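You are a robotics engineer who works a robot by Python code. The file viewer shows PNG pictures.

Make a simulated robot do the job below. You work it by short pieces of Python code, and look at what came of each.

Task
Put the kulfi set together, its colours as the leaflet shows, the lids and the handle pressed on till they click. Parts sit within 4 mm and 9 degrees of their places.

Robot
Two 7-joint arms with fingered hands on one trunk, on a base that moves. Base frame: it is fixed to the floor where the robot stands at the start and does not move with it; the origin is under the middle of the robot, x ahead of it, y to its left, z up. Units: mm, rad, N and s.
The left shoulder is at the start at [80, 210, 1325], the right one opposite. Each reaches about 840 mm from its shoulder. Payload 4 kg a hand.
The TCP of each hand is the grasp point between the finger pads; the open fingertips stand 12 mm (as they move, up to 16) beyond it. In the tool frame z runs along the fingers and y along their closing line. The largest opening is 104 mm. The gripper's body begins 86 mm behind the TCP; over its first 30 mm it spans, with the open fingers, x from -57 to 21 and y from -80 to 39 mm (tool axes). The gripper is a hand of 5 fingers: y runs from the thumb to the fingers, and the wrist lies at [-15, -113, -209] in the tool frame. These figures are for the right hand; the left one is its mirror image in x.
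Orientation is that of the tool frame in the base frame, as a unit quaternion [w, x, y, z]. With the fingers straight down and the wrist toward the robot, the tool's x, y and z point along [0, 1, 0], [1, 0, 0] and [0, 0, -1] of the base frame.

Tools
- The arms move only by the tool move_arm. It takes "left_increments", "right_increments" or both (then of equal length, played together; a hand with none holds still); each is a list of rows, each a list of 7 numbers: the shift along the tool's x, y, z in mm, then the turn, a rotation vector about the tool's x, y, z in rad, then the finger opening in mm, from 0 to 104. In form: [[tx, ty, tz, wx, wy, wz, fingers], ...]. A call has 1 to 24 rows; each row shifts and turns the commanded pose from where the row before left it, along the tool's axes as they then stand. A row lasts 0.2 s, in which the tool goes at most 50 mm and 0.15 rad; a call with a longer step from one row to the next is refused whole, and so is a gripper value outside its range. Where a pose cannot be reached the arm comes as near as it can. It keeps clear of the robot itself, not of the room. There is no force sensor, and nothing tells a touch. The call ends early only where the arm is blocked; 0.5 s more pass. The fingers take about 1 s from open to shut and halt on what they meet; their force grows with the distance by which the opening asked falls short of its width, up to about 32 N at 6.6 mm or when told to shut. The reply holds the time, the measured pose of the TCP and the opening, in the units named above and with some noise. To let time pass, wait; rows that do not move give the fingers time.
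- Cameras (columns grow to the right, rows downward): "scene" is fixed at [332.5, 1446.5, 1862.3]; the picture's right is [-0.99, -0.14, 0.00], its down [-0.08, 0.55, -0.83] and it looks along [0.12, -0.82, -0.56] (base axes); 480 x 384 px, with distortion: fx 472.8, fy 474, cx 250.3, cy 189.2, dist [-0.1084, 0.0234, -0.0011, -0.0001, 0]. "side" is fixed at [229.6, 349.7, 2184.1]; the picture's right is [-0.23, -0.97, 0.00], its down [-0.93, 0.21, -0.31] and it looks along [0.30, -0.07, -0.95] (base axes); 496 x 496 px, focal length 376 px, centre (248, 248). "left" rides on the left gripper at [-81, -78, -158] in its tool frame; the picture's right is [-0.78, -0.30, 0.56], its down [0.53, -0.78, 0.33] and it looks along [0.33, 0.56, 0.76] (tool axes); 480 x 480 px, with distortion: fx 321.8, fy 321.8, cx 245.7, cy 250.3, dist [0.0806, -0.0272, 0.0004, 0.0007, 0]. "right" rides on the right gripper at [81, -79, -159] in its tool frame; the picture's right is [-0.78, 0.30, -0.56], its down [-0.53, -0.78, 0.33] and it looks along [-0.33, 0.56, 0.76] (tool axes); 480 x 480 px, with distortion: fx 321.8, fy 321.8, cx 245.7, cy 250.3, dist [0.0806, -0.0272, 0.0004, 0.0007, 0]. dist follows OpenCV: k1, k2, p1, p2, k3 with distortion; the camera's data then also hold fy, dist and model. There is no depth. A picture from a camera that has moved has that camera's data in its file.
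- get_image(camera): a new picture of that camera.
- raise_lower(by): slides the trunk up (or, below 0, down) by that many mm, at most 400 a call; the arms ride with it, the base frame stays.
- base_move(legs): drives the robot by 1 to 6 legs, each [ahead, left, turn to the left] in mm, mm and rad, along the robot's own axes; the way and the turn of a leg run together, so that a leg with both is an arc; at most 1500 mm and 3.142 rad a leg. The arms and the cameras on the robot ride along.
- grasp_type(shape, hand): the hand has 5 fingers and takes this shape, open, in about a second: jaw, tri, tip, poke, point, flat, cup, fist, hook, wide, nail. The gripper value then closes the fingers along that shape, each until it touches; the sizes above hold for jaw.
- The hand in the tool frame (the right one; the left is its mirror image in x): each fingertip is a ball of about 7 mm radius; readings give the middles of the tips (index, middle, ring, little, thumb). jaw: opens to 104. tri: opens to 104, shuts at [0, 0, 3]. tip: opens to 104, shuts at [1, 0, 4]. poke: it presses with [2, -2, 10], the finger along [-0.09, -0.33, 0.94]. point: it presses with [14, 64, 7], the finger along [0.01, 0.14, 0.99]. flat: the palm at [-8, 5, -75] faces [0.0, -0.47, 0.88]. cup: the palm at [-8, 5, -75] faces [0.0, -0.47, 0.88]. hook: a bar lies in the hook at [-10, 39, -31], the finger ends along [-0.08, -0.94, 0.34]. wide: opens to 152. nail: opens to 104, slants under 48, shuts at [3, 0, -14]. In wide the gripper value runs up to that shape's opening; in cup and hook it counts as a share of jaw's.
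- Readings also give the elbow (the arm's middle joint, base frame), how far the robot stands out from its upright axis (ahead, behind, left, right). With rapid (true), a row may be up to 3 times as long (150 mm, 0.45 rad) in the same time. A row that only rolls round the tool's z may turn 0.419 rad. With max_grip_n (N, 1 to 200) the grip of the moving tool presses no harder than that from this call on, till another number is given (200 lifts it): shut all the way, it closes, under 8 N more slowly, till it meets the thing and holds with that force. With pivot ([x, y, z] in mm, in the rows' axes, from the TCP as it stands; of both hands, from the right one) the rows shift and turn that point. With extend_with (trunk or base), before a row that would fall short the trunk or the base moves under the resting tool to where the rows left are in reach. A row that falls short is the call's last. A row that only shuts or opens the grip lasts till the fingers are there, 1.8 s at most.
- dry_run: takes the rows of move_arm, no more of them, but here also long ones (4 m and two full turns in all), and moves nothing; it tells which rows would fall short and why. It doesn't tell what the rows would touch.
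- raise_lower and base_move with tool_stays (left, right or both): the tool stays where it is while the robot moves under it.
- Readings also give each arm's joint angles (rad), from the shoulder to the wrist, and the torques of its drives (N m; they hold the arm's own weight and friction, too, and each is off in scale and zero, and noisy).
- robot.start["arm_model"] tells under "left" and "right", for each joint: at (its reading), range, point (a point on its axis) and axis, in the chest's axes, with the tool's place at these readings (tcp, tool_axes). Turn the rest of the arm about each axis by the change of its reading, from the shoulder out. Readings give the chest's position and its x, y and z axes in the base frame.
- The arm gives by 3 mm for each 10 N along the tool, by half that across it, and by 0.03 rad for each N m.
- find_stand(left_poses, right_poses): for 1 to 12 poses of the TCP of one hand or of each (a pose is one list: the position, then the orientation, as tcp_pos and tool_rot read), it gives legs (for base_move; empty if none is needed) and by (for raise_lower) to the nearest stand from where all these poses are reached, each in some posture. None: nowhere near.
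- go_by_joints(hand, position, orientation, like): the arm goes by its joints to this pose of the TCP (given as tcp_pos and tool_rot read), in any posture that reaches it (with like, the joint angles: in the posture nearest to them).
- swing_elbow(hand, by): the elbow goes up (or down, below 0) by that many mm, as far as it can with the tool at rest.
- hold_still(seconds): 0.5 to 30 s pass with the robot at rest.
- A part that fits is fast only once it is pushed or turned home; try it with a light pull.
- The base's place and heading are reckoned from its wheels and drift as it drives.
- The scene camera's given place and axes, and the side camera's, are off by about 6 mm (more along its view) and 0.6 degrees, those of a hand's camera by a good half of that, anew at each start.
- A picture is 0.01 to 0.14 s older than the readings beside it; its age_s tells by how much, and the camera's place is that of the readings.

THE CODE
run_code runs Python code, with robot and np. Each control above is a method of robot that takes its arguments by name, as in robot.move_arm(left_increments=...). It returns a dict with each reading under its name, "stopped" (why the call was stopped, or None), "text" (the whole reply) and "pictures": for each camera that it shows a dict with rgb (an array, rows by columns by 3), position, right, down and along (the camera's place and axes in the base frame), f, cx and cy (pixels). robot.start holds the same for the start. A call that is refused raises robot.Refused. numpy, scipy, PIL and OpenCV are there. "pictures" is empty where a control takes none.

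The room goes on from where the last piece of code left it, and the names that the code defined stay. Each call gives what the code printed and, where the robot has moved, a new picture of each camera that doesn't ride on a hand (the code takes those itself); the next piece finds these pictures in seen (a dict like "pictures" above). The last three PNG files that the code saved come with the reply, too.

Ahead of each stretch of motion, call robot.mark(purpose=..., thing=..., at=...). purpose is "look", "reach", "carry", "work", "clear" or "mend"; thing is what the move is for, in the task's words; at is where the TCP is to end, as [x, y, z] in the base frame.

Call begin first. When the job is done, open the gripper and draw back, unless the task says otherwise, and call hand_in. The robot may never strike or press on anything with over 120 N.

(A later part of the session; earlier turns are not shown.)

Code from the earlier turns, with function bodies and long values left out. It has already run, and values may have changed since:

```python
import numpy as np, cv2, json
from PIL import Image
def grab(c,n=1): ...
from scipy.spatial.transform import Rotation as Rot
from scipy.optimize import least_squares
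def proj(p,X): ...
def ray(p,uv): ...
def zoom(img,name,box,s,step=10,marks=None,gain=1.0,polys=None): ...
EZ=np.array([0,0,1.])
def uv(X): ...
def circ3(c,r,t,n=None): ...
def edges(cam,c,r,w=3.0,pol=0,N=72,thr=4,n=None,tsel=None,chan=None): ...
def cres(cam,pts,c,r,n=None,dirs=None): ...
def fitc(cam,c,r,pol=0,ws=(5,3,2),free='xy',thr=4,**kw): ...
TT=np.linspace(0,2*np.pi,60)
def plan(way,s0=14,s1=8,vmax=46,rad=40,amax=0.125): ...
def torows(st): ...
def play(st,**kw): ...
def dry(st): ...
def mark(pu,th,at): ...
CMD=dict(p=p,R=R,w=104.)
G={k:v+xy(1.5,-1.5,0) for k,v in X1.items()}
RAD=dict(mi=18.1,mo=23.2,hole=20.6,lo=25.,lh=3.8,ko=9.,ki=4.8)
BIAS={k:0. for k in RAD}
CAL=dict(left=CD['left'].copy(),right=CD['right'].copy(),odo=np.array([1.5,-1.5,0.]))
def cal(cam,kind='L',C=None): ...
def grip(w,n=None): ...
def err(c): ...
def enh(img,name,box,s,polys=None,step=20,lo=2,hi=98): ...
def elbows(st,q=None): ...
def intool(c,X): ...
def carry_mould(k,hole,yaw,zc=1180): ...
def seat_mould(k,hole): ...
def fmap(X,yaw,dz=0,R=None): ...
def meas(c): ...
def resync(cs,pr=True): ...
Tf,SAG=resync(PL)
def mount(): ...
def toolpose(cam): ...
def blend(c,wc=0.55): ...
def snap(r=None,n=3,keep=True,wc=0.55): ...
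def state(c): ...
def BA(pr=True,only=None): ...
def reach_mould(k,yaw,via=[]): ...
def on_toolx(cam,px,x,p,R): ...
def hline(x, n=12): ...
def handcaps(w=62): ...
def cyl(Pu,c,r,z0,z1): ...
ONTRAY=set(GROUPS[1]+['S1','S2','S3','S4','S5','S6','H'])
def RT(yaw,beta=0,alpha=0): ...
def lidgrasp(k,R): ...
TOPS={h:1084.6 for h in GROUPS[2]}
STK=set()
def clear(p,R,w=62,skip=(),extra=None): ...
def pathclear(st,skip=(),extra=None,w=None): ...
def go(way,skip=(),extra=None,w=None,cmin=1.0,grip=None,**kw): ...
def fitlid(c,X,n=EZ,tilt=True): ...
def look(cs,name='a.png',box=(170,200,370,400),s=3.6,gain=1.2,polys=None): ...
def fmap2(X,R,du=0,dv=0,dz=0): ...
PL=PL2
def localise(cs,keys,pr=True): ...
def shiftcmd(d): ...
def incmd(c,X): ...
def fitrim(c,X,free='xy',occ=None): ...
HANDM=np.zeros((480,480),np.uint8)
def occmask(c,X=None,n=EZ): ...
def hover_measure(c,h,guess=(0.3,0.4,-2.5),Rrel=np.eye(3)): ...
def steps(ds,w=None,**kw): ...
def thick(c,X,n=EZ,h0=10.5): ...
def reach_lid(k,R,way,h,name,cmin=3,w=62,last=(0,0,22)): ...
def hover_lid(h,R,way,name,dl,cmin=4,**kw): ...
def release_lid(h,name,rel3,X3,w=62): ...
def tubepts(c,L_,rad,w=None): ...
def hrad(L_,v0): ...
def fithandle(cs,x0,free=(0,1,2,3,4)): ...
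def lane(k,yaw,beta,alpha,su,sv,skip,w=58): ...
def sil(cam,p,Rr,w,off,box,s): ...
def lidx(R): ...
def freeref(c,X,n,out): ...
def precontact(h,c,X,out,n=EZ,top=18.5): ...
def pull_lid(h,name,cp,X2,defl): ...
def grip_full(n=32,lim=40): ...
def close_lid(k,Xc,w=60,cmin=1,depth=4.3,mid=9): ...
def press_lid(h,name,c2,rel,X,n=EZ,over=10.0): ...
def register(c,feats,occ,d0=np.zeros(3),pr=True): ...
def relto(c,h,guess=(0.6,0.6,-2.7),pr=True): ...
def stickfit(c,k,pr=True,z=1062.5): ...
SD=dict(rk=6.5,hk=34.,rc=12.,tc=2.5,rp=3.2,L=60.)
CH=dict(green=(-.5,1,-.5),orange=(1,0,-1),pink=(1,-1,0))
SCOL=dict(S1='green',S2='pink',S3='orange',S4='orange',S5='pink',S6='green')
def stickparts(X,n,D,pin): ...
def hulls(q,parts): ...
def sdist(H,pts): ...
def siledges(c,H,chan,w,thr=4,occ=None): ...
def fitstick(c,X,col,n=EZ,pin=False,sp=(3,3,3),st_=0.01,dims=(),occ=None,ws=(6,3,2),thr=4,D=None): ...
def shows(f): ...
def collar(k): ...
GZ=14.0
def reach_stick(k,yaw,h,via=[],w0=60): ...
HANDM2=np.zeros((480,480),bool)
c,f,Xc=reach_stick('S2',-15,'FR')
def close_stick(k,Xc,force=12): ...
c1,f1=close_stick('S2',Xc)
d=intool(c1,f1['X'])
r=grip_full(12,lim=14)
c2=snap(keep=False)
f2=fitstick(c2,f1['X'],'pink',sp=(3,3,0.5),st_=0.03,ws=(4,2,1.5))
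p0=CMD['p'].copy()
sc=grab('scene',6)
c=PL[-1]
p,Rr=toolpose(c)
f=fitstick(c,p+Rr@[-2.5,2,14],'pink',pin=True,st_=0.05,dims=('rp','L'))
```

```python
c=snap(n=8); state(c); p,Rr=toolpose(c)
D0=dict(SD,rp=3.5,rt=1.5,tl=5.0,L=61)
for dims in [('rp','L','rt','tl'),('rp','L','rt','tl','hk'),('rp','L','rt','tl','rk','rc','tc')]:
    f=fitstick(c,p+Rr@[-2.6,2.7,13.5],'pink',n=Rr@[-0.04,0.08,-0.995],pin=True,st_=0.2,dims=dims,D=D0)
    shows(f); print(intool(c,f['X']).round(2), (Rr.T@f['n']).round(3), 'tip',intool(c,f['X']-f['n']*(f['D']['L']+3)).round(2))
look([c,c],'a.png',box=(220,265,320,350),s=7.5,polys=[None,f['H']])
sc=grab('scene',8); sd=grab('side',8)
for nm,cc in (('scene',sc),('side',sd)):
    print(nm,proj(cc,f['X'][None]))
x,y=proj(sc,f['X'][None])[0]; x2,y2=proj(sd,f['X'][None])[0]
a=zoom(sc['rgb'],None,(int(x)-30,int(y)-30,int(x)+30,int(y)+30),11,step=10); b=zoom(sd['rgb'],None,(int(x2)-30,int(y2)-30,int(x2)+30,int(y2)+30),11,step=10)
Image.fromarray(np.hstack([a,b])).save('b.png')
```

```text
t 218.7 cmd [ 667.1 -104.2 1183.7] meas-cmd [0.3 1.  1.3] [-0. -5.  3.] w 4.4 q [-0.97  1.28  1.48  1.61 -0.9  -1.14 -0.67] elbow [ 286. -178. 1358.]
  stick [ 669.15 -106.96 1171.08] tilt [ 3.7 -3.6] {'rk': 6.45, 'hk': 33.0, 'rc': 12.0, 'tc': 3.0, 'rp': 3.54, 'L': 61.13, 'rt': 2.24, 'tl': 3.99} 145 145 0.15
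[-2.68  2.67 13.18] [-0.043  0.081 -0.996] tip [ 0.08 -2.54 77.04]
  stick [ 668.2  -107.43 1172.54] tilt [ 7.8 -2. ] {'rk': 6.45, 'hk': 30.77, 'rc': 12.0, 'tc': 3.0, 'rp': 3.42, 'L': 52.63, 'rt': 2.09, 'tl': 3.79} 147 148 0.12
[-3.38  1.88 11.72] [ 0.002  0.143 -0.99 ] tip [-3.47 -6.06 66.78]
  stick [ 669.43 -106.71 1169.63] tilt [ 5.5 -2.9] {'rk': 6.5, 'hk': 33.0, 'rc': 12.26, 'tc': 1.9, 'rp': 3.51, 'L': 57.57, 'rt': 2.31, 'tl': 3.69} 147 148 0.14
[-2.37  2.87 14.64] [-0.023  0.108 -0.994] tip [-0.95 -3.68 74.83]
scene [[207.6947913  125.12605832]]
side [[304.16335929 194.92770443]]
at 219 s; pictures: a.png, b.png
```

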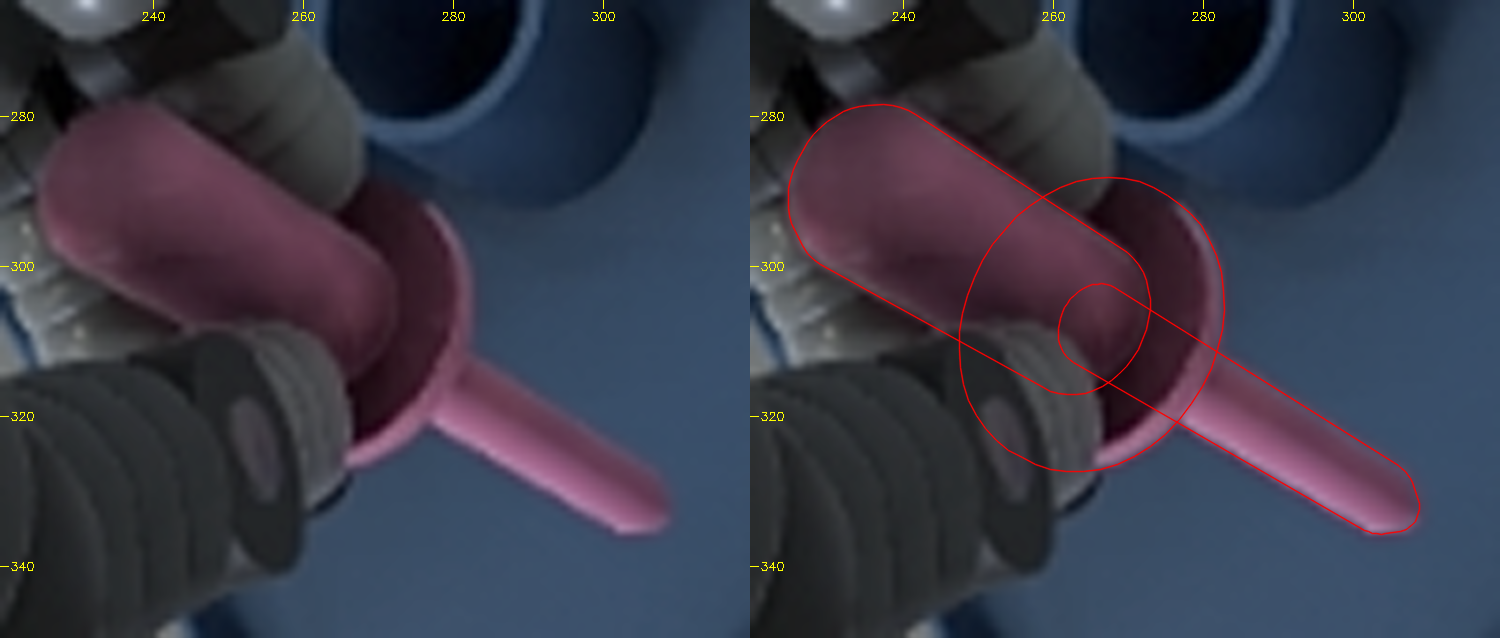

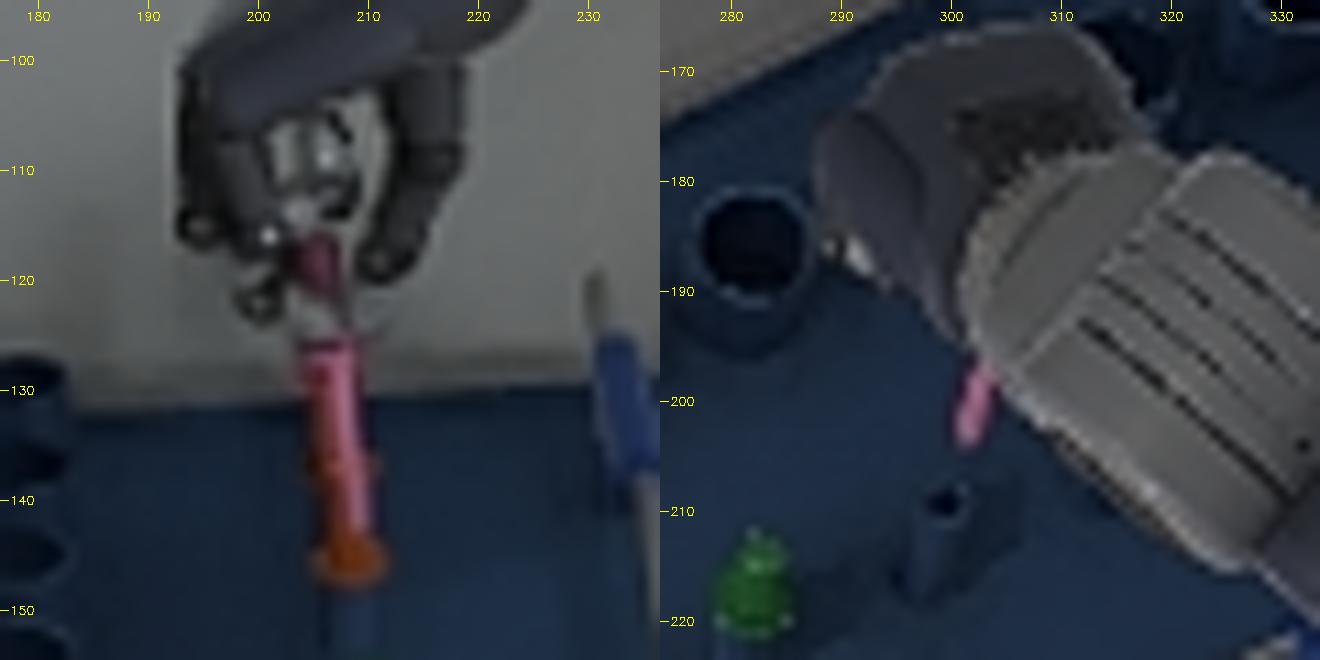

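```python
im=sc['rgb'].astype(float)
np.set_printoptions(linewidth=200,suppress=True)
print(im[124:147,203:214,2].astype(int))
rows=np.arange(128,141); cx=[]
for r_ in rows:
    b=im[r_,203:214,2]; b=np.clip(b-45,0,None); cx.append((b*np.arange(203,214)).sum()/b.sum())
k=np.polyfit(rows,cx,1); print(np.round(cx,2),k)
qs=cal(sc,'L') if False else sc
for dims,D in [(('rp','L','rt','tl'),D0),(('rp','L','rt','tl'),dict(D0,hk=32)),(('rp','L','rt','tl'),dict(D0,hk=31)),(('rp','L','rt','tl'),dict(D0,hk=34))]:
    f=fitstick(c,p+Rr@[-2.6,2.7,13.5],'pink',n=Rr@[-0.04,0.08,-0.995],pin=True,st_=0.2,dims=dims,D=D)
    tip=f['X']-f['n']*(f['D']['L']+3); A=proj(sc,np.array([f['X']-3*f['n'],tip])); B=proj(sd,np.array([f['X']-3*f['n'],tip,collar('S2')-[0,0,3]]))
    shows(f); print('  scene',A.round(2).tolist(),'slope',((A[1,0]-A[0,0])/(A[1,1]-A[0,1])).round(3),'side',B.round(2).tolist())
print(proj(sc,np.array([collar('S3'),G['S3'],collar('S1'),G['S1']])))
print(sd['rgb'][194:213,296:307,0])
print(list(CAL.keys()))
```

```text
[[ 80  83  97 110  89  63  90  95  82  81  89]
 [ 72  68  88  94  88  83  72  72  70  82  87]
 [ 73  43  46  47  53  82  64  71  77  80  81]
 [ 76  61  77  96 104 113  75  72  72  71  70]
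 [ 73  60  58  65 107 110  67  73  71  72  68]
 [ 71  55  44  48 102 119  56  71  73  75  71]
 [ 68  68  47  61 102 122  58  70  70  67  66]
 [ 42  33  32  53  96 126  60  36  40  43  44]
 [ 27  24  31  50  88 125  65  38  45  47  47]
 [ 34  28  31  47  81 124  71  40  48  50  50]
 [ 43  32  34  45  72 120  82  42  50  53  53]
 [ 44  33  28  42  65 112  85  38  46  52  55]
 [ 44  36  18  31  51 102  96  57  53  51  55]
 [ 46  34  13  31  65  92  95  60  57  51  56]
 [ 48  42  26  24  42  81 104  67  48  52  57]
 [ 50  45  34  24  33  74 108  69  46  55  58]
 [ 52  48  35  23  35  67 111  78  49  57  58]
 [ 52  49  36  26  35  59 109  81  49  56  58]
 [ 52  49  36  22  30  50  97  77  47  55  58]
 [ 51  48  33  18  24  34  57  52  40  51  57]
 [ 51  46  29  23  17  23  27  46  47  45  54]
 [ 51  45  46  39  10  19  20  32  45  47  52]
 [ 50  44  44  39  18  18  21  33  48  48  52]]
[208.12 208.56 208.1  207.66 207.9  208.26 208.61 208.7  209.11 209.05 209.3  209.34 209.31] [  0.12583649 191.75448525]
  stick [ 669.15 -106.96 1171.08] tilt [ 3.7 -3.6] {'rk': 6.45, 'hk': 33.0, 'rc': 12.0, 'tc': 3.0, 'rp': 3.54, 'L': 61.13, 'rt': 2.24, 'tl': 3.99} 145 145 0.15
  scene [[207.86, 125.53], [209.98, 142.36]] slope 0.126 side [[304.19, 195.27], [301.03, 205.43], [299.2, 210.97]]
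  stick [ 668.75 -107.16 1171.73] tilt [ 5.4 -2.9] {'rk': 6.45, 'hk': 32.0, 'rc': 12.0, 'tc': 3.0, 'rp': 3.49, 'L': 57.12, 'rt': 2.25, 'tl': 3.79} 145 146 0.13
  scene [[208.0, 125.31], [210.46, 140.92]] slope 0.158 side [[304.38, 195.27], [301.86, 205.13], [299.2, 210.97]]
  stick [ 668.34 -107.36 1172.32] tilt [ 7.4 -2.2] {'rk': 6.45, 'hk': 31.0, 'rc': 12.0, 'tc': 3.0, 'rp': 3.44, 'L': 53.14, 'rt': -2.21, 'tl': 3.53} 147 148 0.12
  scene [[208.14, 125.1], [210.97, 139.46]] slope 0.197 side [[304.56, 195.29], [302.72, 204.84], [299.2, 210.97]]
  stick [ 669.49 -106.79 1170.56] tilt [ 2.2 -4.2] {'rk': 6.45, 'hk': 34.0, 'rc': 12.0, 'tc': 3.0, 'rp': 3.59, 'L': 64.73, 'rt': 2.5, 'tl': 3.9} 144 144 0.17
  scene [[207.74, 125.71], [209.47, 143.65]] slope 0.096 side [[304.03, 195.27], [300.23, 205.63], [299.2, 210.97]]
[[209.10496763 144.56791378]
 [208.65914469 136.22099249]
 [211.20275087 163.67059798]
 [210.74309012 154.94517434]]
[[ 27  29  28  44  63  44 117  99  91  85  87]
 [ 28  29  29  29  30  55  76 106  98  92  78]
 [ 28  29  29  30  30  30  45 110 106  93  88]
 [ 29  29  29  30  32  34  67 134 109 107 107]
 [ 29  30  30  29  31  44 130 136 116  92 109]
 [ 29  30  29  31  34  48 147 135  55 106  94]
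 [ 30  30  29  31  35  78 146 124  46  56 101]
 [ 30  29  30  32  39 119 141 102  39  28  55]
 [ 30  29  30  32  42 134 135  77  36  31  25]
 [ 29  29  30  32  39 115 126  52  32  30  28]
 [ 29  28  30  30  33  69  63  33  32  29  28]
 [ 29  29  30  29  30  32  29  28  27  27  27]
 [ 29  29  28  29  29  29  26  27  28  27  26]
 [ 29  30  28  33  29  25  25  28  28  25  21]
 [ 28  25  33  25  16  46  19  19  20  21  21]
 [ 27  28  15   1   0  24  28  19  21  21  20]
 [ 27  32  20   7   2  36  22  18  21  21  21]
 [ 24  32  33  39  42  33  18  19  20  22  23]
 [ 22  31  30  29  24  20  17  19  21  21  21]]
['left', 'right', 'odo']
at 219 s; pictures: none, as the robot has not moved
```

```python
SD.update(rp=3.5,rt=2.25,tl=4.0,L=61.0)
RS=Rot.from_rotvec(SAG).as_matrix()
def inhand(c,col,X0=(-1,2.3,13.6),n0=(0,0,-1),st_=0.2,pr=True):
    p,Rr=toolpose(c); f=fitstick(c,p+Rr@np.array(X0,float),col,n=Rr@np.array(n0,float),pin=True,st_=st_)
    f=fitstick(c,f['X'],col,n=f['n'],pin=True,st_=st_,ws=(3,2))
    h=dict(X=intool(c,f['X']),n=Rr.T@f['n'],f=f); h['tip']=h['X']-h['n']*(SD['L']+SD['tc'])
    if pr: print('  in hand',h['X'].round(2),h['n'].round(3),'tip',h['tip'].round(2),f['cnt'],f['of'],f['rms'])
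    return h
def levelR(yaw,h):
    R0=RT(yaw); nw=R0@RS@h['n']; ax=np.cross(nw,EZ); s=np.linalg.norm(ax)
    return Rot.from_rotvec(ax/max(s,1e-9)*np.arcsin(s)).as_matrix()@R0
def stickextra(h):
    ts=np.linspace(0,64,17); return (np.array([h['X']-h['n']*t for t in ts]),np.r_[12,np.full(16,3.6)])
def hole(k): X=G['m'+k].copy(); X[2]=TOPS[k]; return X
IH=inhand(c,'pink',(-2.6,2.7,13.3),(-0.04,0.08,-0.995)); cIH=c
R=levelR(-12,IH); tg=hole('BL')+[0,0,20]-R@RS@IH['tip']; print(uv(tg).round(1),uv(hole('BL')).round(1))
mark('carry','pink stick',tg-[0,0,81])
mid=(CMD['p']+tg)/2; mid[2]=tg[2]+8
way=[(CMD['p']*0.85+tg*0.15+[0,0,12],CMD['R'],0,40),(mid,R,0,80),(tg,R,0)]
st=plan(way); print(len(st),pathclear(st,extra=stickextra(IH),w=10)); print(dry(st))
```

```text
in hand [-2.7   2.65 13.15] [-0.043  0.082 -0.996] tip [ 0.04 -2.58 76.88] 146 146 0.15
[ 572.9  308.8 1192.4] [ 575.8  304.8 1095.6]
14 (16.4, 'BL', 'part', 13)
every row is in reach
at 219 s; pictures: scene, side
```

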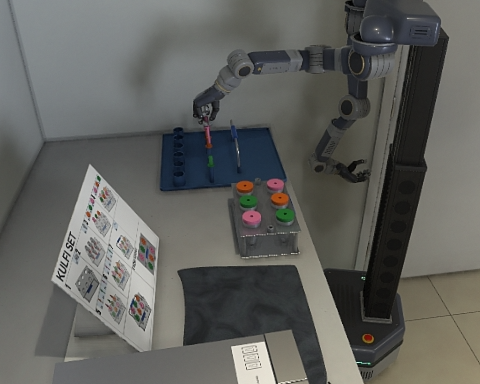

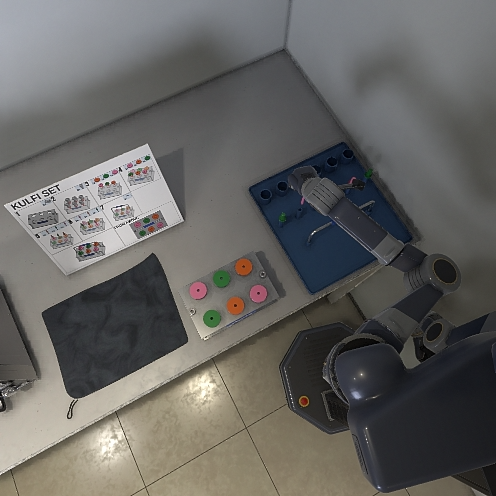

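```python
go(way,extra=stickextra(IH),w=10,cmin=8,s0=12,s1=8)
c=snap(n=5); state(c)
p,Rr=toolpose(c); q=cal(c)
H=[np.vstack([h,h[:1]]) for h in hulls(q,stickparts(p+Rr@IH['X'],Rr@IH['n'],SD,True))]
fh=fitc(q,hole('BL'),RAD['lh'],pol=1,ws=(8,3,2)); print(uv(fh['c']).round(2))
look([c,c],'a.png',box=(215,260,375,400),s=4.6,polys=[None,H+[proj(q,circ3(fh['c'],r_,TT)) for r_ in (RAD['lh'],25)]])
print(RAD,BIAS)
```

```text
rows 14 clearance (16.4, 'BL', 'part', 13)
t 222.8 cmd [ 572.9  308.8 1192.4] meas-cmd [0.3 1.1 0.9] [-1. -1.  6.] w 2.1 q [ 0.22  1.23  1.48  1.74 -0.52 -1.9  -1.66] elbow [ 489.   64. 1345.]
[ 574.95  303.02 1095.6 ]
{'mi': np.float64(18.500990798192305), 'mo': np.float64(23.99138933976263), 'hole': np.float64(20.37706088219998), 'lo': np.float64(24.987443307099063), 'lh': np.float64(4.268682072455012), 'ko': 9.0, 'ki': np.float64(4.614789425466202)} {'mi': np.float64(-0.14459894086727482), 'mo': np.float64(-0.04272332794314462), 'hole': np.float64(0.32674369946043635), 'lo': np.float64(0.11927027624339645), 'lh': np.float64(-0.24757003453705712), 'ko': 0.0, 'ki': np.float64(0.23451745148445252)}
at 223 s; pictures: scene, side, a.png
```

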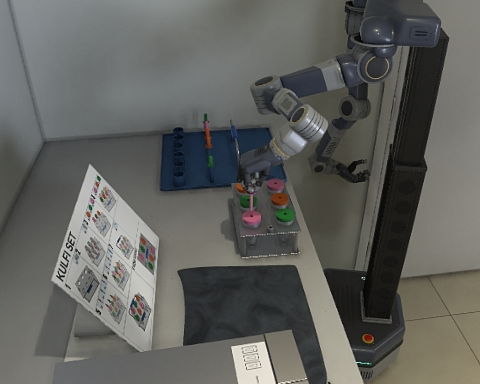

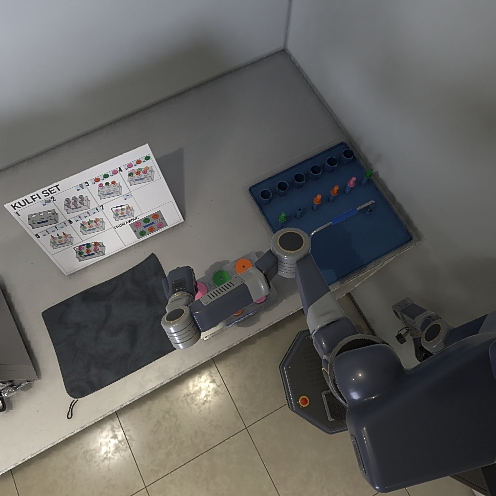

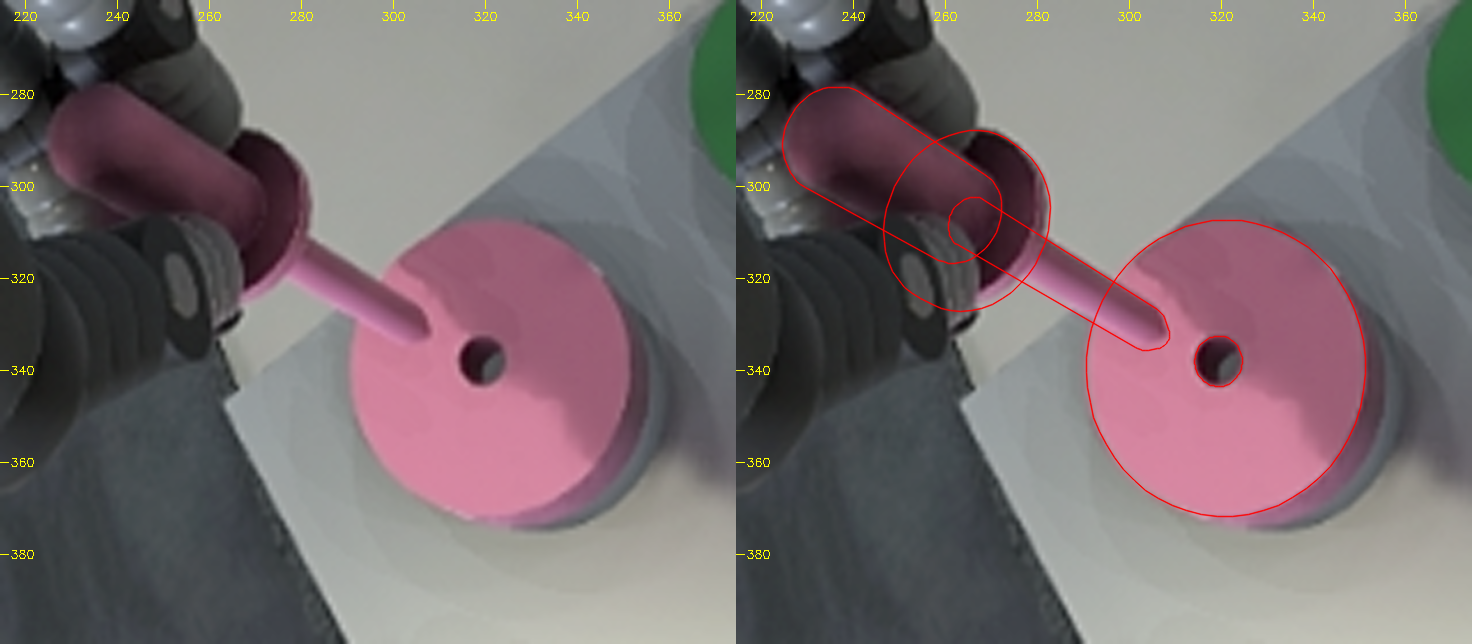

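```python
def meas_hole(c,k,h,pr=True):
    q=cal(c); fh=fitc(q,hole(k),RAD['lh'],pol=1,ws=(8,3,2))
    X,n,cnt,rms=fitlid(c,fh['c'],tilt=False)
    p,Rr=toolpose(c); tip=p+Rr@h['tip']
    if pr: print('  lid',uv(X).round(2),cnt,rms,' at nominal height',uv(fh['c']).round(2),' lid-tip',uv(X-tip).round(2),uv(fh['c']-tip).round(2),'lean',np.degrees(uv(Rr@h['n']))[:2].round(1))
    return X,fh['c'],tip
h2=inhand(c,'pink',IH['X'],IH['n'])
X,Xn,tip=meas_hole(c,'BL',IH)
print(fitlid(c,X,tilt=True))
```

```text
in hand [-1.88  4.01 14.87] [-0.043  0.08  -0.996] tip [ 0.9  -1.12 78.6 ] 99 101 0.19
  lid [ 575.44  303.21 1094.45] 108 0.14  at nominal height [ 574.95  303.02 1095.6 ]  lid-tip [ -0.49  -1.99 -21.58] [ -0.98  -2.18 -20.43] lean [0.  0.1]
(array([ 473.88675107,  445.49343173, 1094.50880663]), array([ 0.00225153, -0.0007665 ,  0.99999717]), 108, 0.14)
at 223 s; pictures: none, as the robot has not moved
```

```python
def rimfit(c,X,h):
    """lid centre from its outer rim alone, at the given height, the stick masked"""
    q=cal(c); p,Rr=toolpose(c); m=HANDM.copy()
    for hh in hulls(q,stickparts(p+Rr@h['X'],Rr@h['n'],SD,True)): cv2.fillConvexPoly(m,np.round(hh).astype(np.int32),1)
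    m=cv2.dilate(m,np.ones((5,5),np.uint8))>0; X=np.array(X,float)
    for w in (4,2.5,1.5):
        po=edges(q,X,RAD['lo'],w,0,N=120,thr=2.5); po=po[~m[np.round(po[:,1]).astype(int),np.round(po[:,0]).astype(int)]]; do=ray(q,po)
        s=least_squares(lambda x:cres(q,None,np.r_[x,X[2]],RAD['lo'],EZ,do)-BIAS['lo'],X[:2],loss='cauchy',f_scale=0.3); X=np.r_[s.x,X[2]]
    ok=np.abs(s.fun)<0.7
    return X,int(ok.sum()),len(ok),round(float(np.sqrt(np.mean(s.fun[ok]**2))),2)
def showin(c,h,X,name='a.png'):
    p,Rr=toolpose(c); q=cal(c)
    H=[np.vstack([a,a[:1]]) for a in hulls(q,stickparts(p+Rr@h['X'],Rr@h['n'],SD,True))]
    look([c,c],name,box=(210,260,360,390),s=4.9,polys=[None,H+[proj(q,circ3(X,r_,TT)) for r_ in (RAD['lh'],25)]])
Xh=(X+Xn)/2; d=Xh-tip+[0,0,3.5]; print(uv(d).round(2))
go([(CMD['p']+d*[1,1,0.55],CMD['R'],0,5),(CMD['p']+d,CMD['R'],0)],w=10,s0=8,s1=4)
c=snap(n=4); state(c); p,Rr=toolpose(c); tip=p+Rr@IH['tip']
X2,*o=rimfit(c,Xh,IH); print(uv(X2).round(2),o,'lid-tip',uv(X2-tip).round(2)); showin(c,IH,X2)
```

```text
[ -0.73  -2.08 -17.51]
  rows 3 clearance (66.7, 'BL', 'tip', 2)
t 223.7 cmd [ 572.1  306.7 1174.9] meas-cmd [-1.2  2.3 -0.4] [-2. -1.  5.] w 2.1 q [ 0.2   1.21  1.52  1.74 -0.5  -1.87 -1.69] elbow [ 489.   60. 1338.]
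[ 575.44  303.61 1095.02] [89, 91, 0.18] lid-tip [ 0.91 -0.06 -2.9 ]
at 224 s; pictures: scene, side, a.png
```

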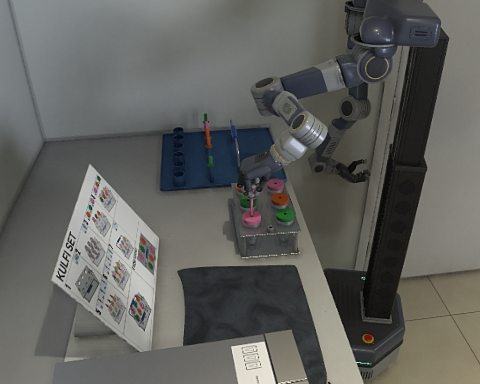

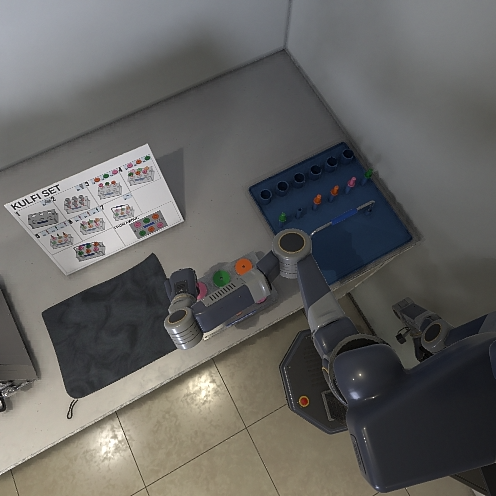

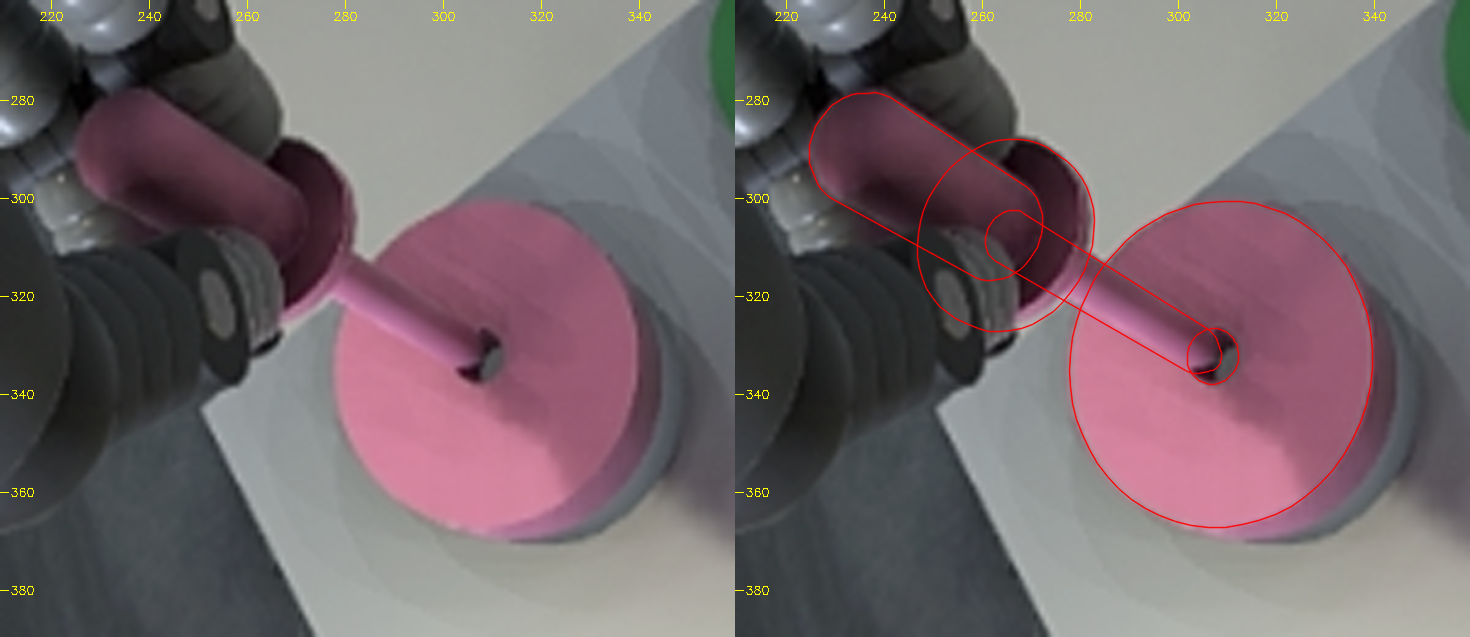

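```python
e=(X2-tip)*[1,1,0]*0.6
steps([e+[0,0,-3],[0,0,-4.5],[0,0,-6.5]])
c=snap(n=3); state(c); p,Rr=toolpose(c); tip=p+Rr@IH['tip']
X2,*o=rimfit(c,X2,IH); print(uv(X2).round(2),o,'lid-tip',uv(X2-tip).round(2)); showin(c,IH,X2)
```

```text
t 224.5 cmd [ 572.7  306.6 1160.9] meas-cmd [-1.1  2.5  0.2] [-2.  0.  5.] w 2.1 q [ 0.2   1.18  1.55  1.72 -0.48 -1.84 -1.7 ] elbow [ 484.   61. 1331.]
[ 575.61  302.72 1095.02] [77, 80, 0.19] lid-tip [ 0.53 -0.96 10.83]
at 225 s; pictures: scene, side, a.png
```

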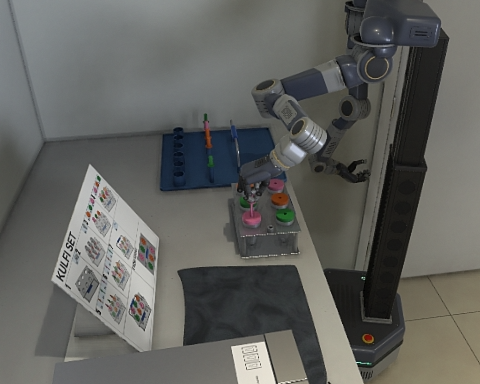

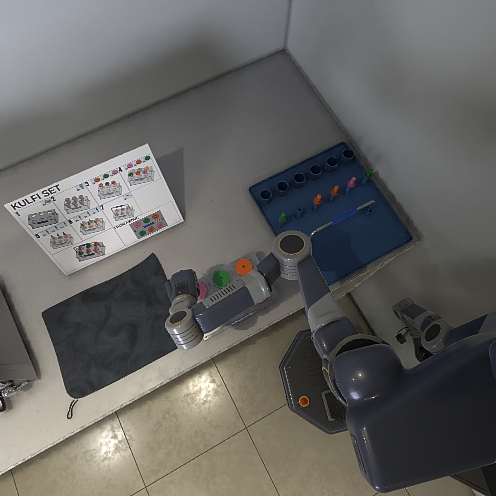

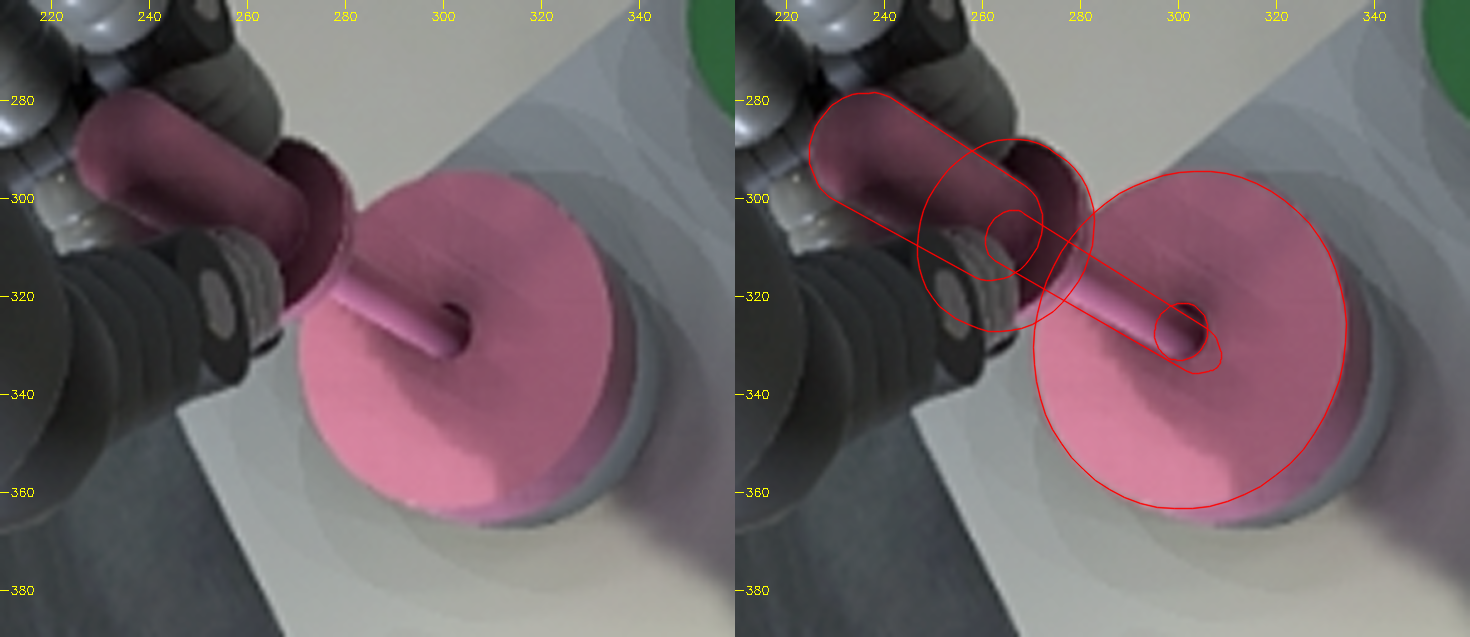

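```python
col=p+Rr@IH['X']; d=np.r_[(X2-col)[:2]*0.8,TOPS['BL']+3-col[2]-1.0]; print(uv(d).round(2))
go([(CMD['p']+d,CMD['R'],0)],w=10,s0=9,s1=4,vmax=18)
c=snap(n=3); state(c); p,Rr=toolpose(c); col=p+Rr@IH['X']
X2,*o=rimfit(c,X2,IH); print(uv(X2).round(2),o,'collar-lid',uv(col-X2).round(2)); showin(c,IH,X2)
```

```text
[  0.4   -0.84 -50.59]
  rows 5 clearance (2.1, 'BL', 'tip', 4)
t 225.9 cmd [ 573.1  305.8 1110.3] meas-cmd [-1.9  3.2  1.6] [-1. -2.  5.] w 3.6 q [ 0.19  1.1   1.66  1.66 -0.39 -1.74 -1.75] elbow [ 476.   58. 1314.]
[ 575.97  303.32 1095.02] [45, 50, 0.21] collar-lid [-0.78 -0.04  3.21]
at 226 s; pictures: scene, side, a.png
```

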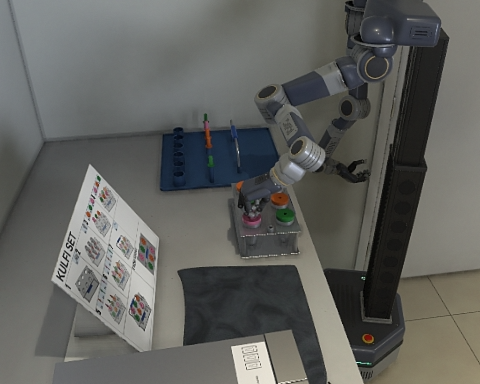

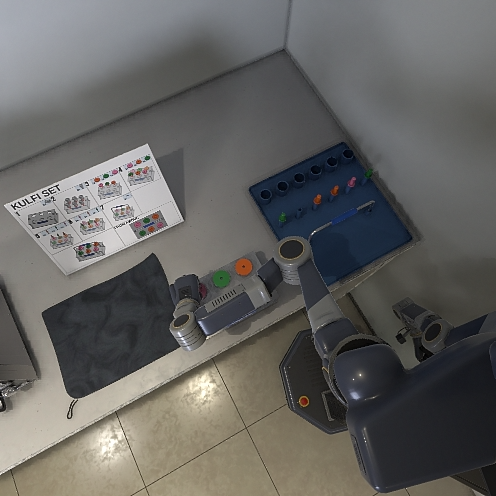

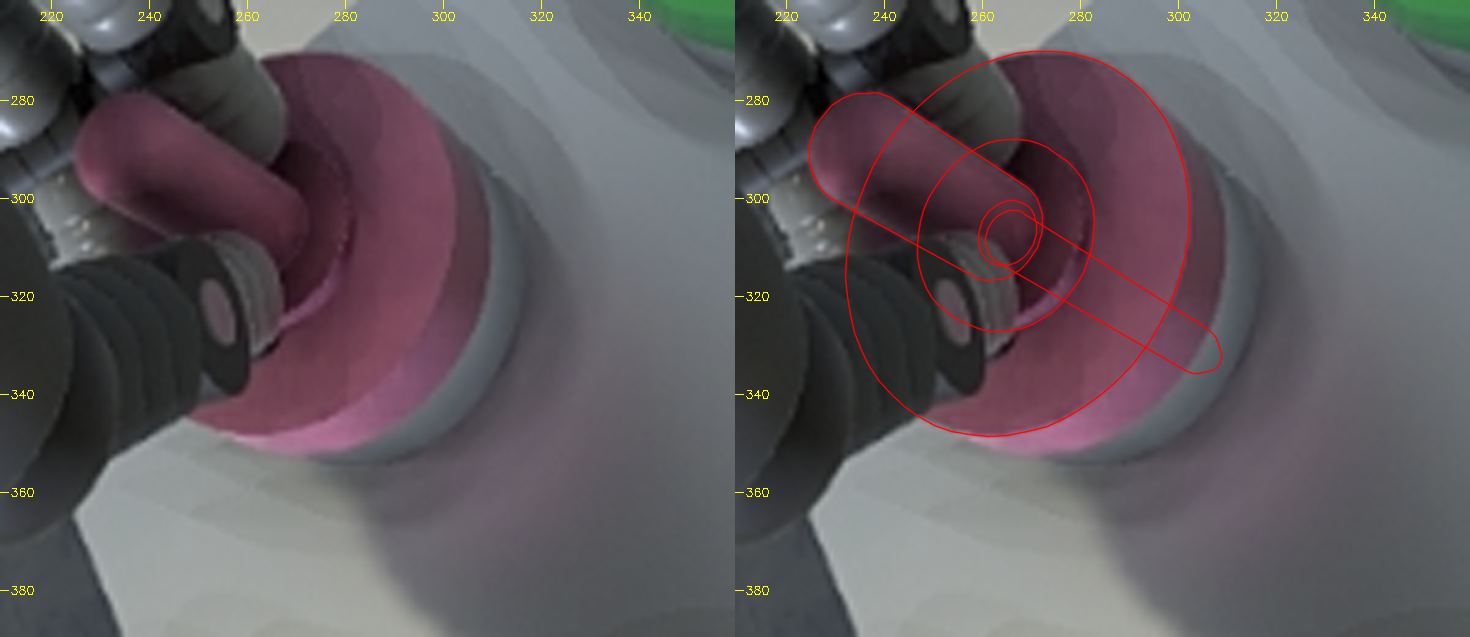

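```python
def leave(k,col):
    mark('clear',col+' stick',CMD['p']+[0,0,55]); grip(32); STK.add(k)
def reach_stick(k,yaw,h,via=[],w0=40,up=62):
    R=RT(yaw); tg=collar(k)+[0,0,GZ]; mark('reach',SCOL[k]+' stick',tg)
    go([(CMD['p']+[0,0,up],CMD['R'],w0,32)]+via+[(tg+[0,0,82],R,40,30),(tg+[0,0,36],R,38)],s0=12,s1=10,skip=(h,),cmin=3)
    c=snap(); state(c); f=fitstick(c,collar(k),SCOL[k],sp=(3,3,1.5),st_=0.004,occ=HANDM2); shows(f); Xc=incmd(c,f['X']); print('  in cmd',uv(Xc).round(1))
    return c,f,Xc
print(SCOL,CH)
leave('BL','pink')
c,f,Xc=reach_stick('S1',-15,'BL')
look([c,c],'a.png',box=(200,230,360,390),s=4.5,polys=[None,f['H']])
```

```text
{'S1': 'green', 'S2': 'pink', 'S3': 'orange', 'S4': 'orange', 'S5': 'pink', 'S6': 'green'} {'green': (-0.5, 1, -0.5), 'orange': (1, 0, -1), 'pink': (1, -1, 0)}
  rows 14 clearance (8.3, 'stkBL', 'tip', 0)
t 231.4 cmd [ 666.5  -38.4 1112.5] meas-cmd [-0.1  2.   1.8] [ 0. -3.  2.] w 37.3 q [-0.87  1.19  1.66  1.64 -0.67 -1.08 -0.94] elbow [ 313. -161. 1335.]
  stick [ 666.44  -38.41 1059.74] tilt [-0.2 -0.2] {'rk': 6.45, 'hk': 33.0, 'rc': 12.0, 'tc': 3.0, 'rp': 3.5, 'L': 61.0, 'rt': 2.25, 'tl': 4.0} 106 106 0.19
  in cmd [ 666.4  -39.3 1058.9]
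at 231 s; pictures: scene, side, a.png
```

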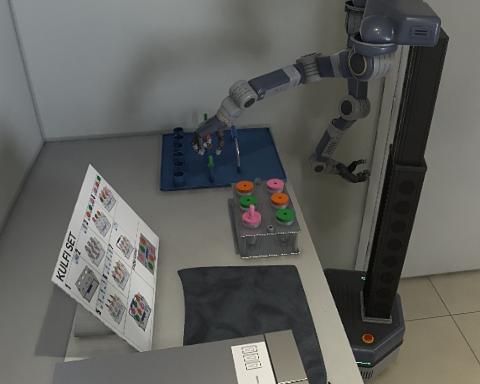

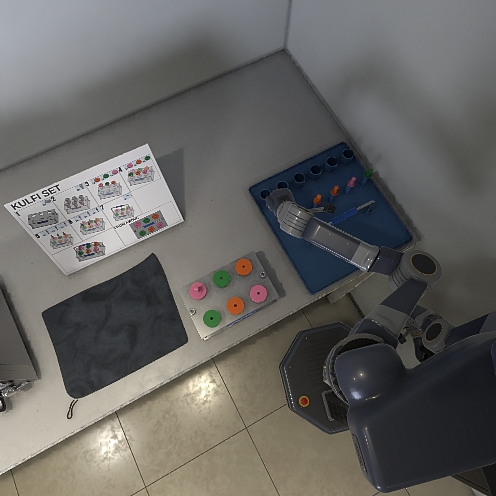

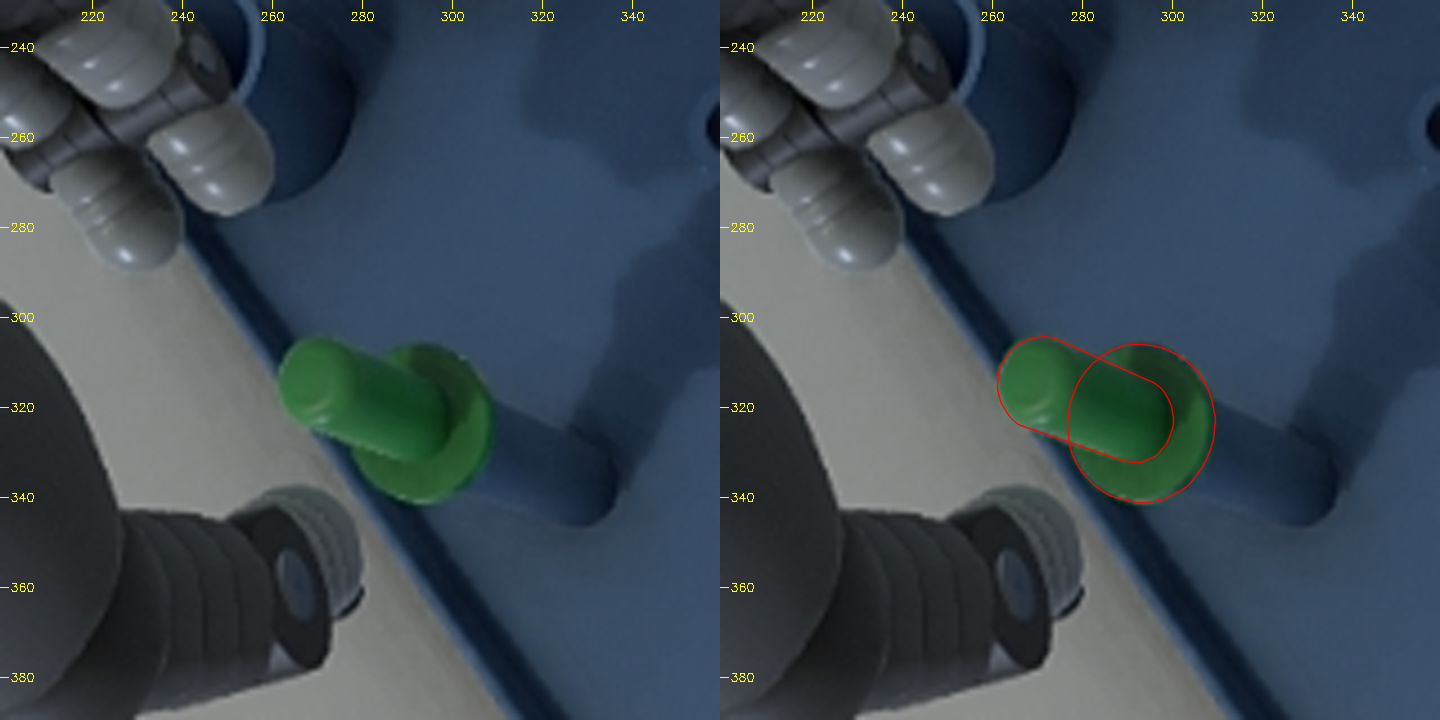

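```python
def alongray(c,X,z):
    o=cal(c)['position']; return o+(X-o)*(z-o[2])/(X[2]-o[2])
Xa=incmd(c,alongray(c,f['X'],1061.6)); print(uv(Xa).round(1))
c1,f1=close_stick('S1',Xa+CMD['R']@[-1.2,0,0])
look([c1,c1],'a.png',box=(200,230,360,390),s=4.5,polys=[None,f1['H']])
```

```text
[ 665.5  -39.7 1060.8]
  rows 4 clearance (38.8, 'tube2', 'tip', 3)
t 232.7 cmd [ 663.5  -40.2 1074.8] meas-cmd [0.  2.1 1.8] [-0. -3.  2.] w 26.6 q [-0.88  1.13  1.73  1.59 -0.6  -1.01 -0.96] elbow [ 306. -154. 1318.]
  in tool [ 2.12  3.69 17.1 ] 106 106 0.18
at 233 s; pictures: scene, side, a.png
```

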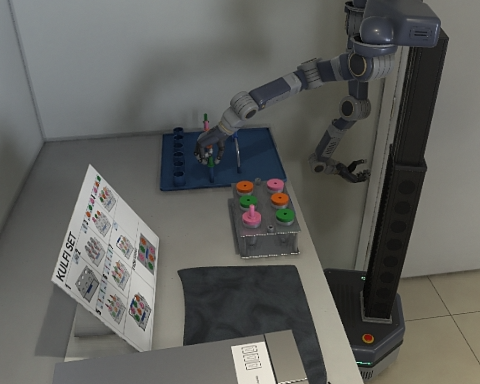

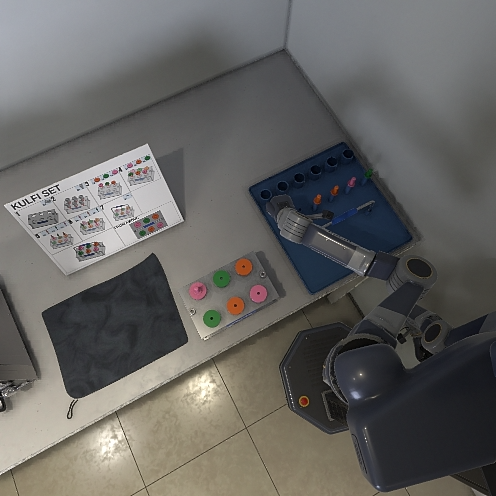

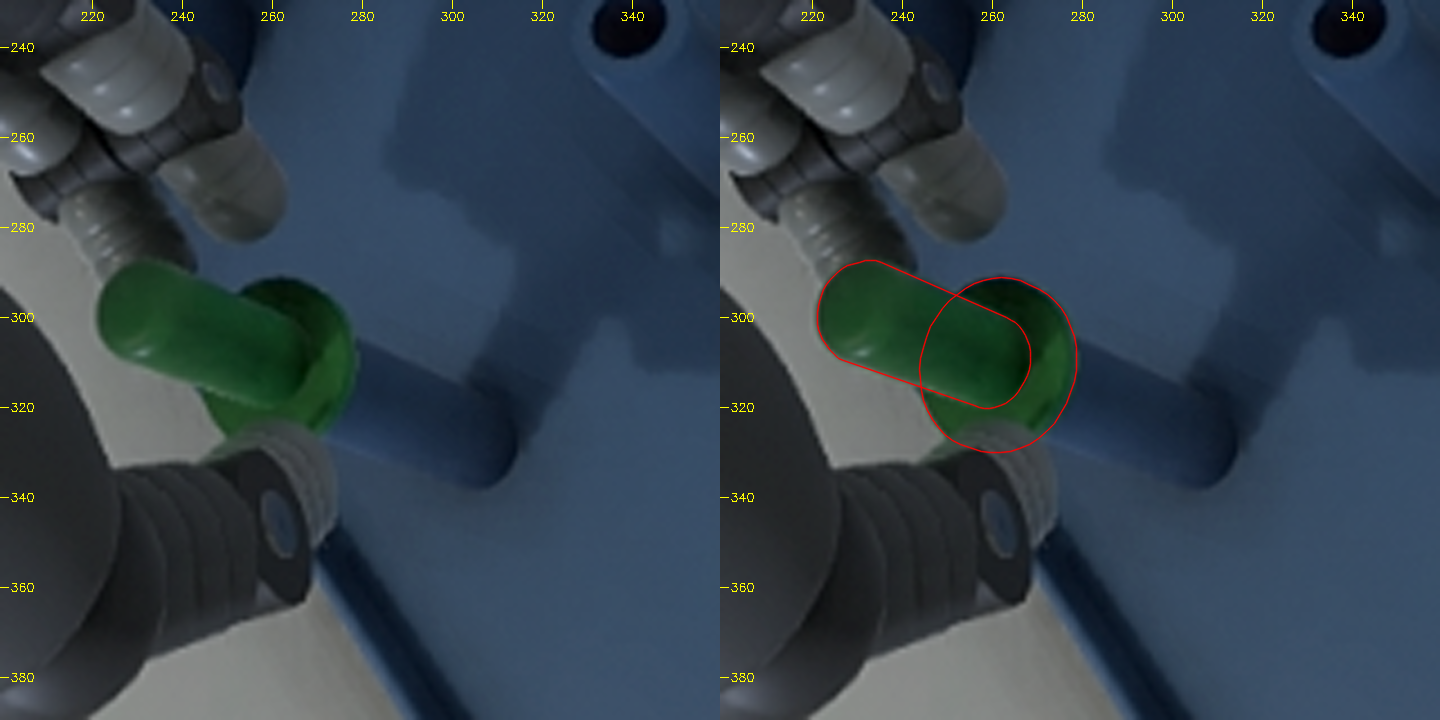

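```python
IH0=dict(X=np.array([0,2.2,14.]),n=np.array([0,0,-1.])); IH0['tip']=IH0['X']-IH0['n']*64
def carry_stick(s,k,yaw,via=[],hov=50,up=140):
    R=RT(yaw); tg=hole(k)+[0,0,hov]-R@RS@IH0['tip']
    way=[(CMD['p']+[0,0,up],CMD['R'],0,55)]+via+[(tg,R,0)]
    st=plan(way,s0=8,s1=9); b=pathclear(st,(s,'tube'+s[1]),stickextra(IH0),10); t=dry([(p_,R_,CMD['w']) for p_,R_,_ in st]); print(len(st),b,t[:200])
    if b[0]<4 or 'every row' not in t: raise RuntimeError('plan')
    r=grip_full(12,lim=14); print('  width',r['left_width'])
    ONTRAY.discard(s); mark('carry',SCOL[s]+' stick',tg-[0,0,hov+61])
    go(way,skip=('tube'+s[1],),extra=stickextra(IH0),w=10,cmin=4,s0=8,s1=9)
    c=snap(n=6); state(c); return c
c=carry_stick('S1','BM',-12)
IH=inhand(c,'green',IH0['X']); X,Xn,tip=meas_hole(c,'BM',IH)
def showin(c,h,X,name='a.png',box=(210,260,370,400)):
    p,Rr=toolpose(c); q=cal(c)
    H=[np.vstack([a,a[:1]]) for a in hulls(q,stickparts(p+Rr@h['X'],Rr@h['n'],SD,True))]
    look([c,c],name,box=box,s=4.6,polys=[None,H+[proj(q,circ3(X,r_,TT)) for r_ in (RAD['lh'],25)]])
showin(c,IH,X)
```

```text
13 (30.0, 'rimL', 'part', 0) every row is in reach
  width 4.8
  rows 13 clearance (30.0, 'rimL', 'part', 0)
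t 237.7 cmd [ 572.7  229.6 1223.6] meas-cmd [0.2 2.3 0.9] [-0. -4.  1.] w 3.9 q [-0.11  1.39  1.5   1.95 -0.77 -1.79 -1.64] elbow [ 477.  -28. 1392.]
  in hand [ 2.13  2.37 14.96] [ 0.01  0.02 -1.  ] tip [ 1.48  1.12 78.94] 91 99 0.23
  lid [ 574.17  226.38 1094.42] 105 0.16  at nominal height [ 573.84  226.16 1095.6 ]  lid-tip [ -0.21  -5.5  -50.64] [ -0.54  -5.72 -49.46] lean [1.1 0.3]
at 238 s; pictures: scene, side, a.png
```

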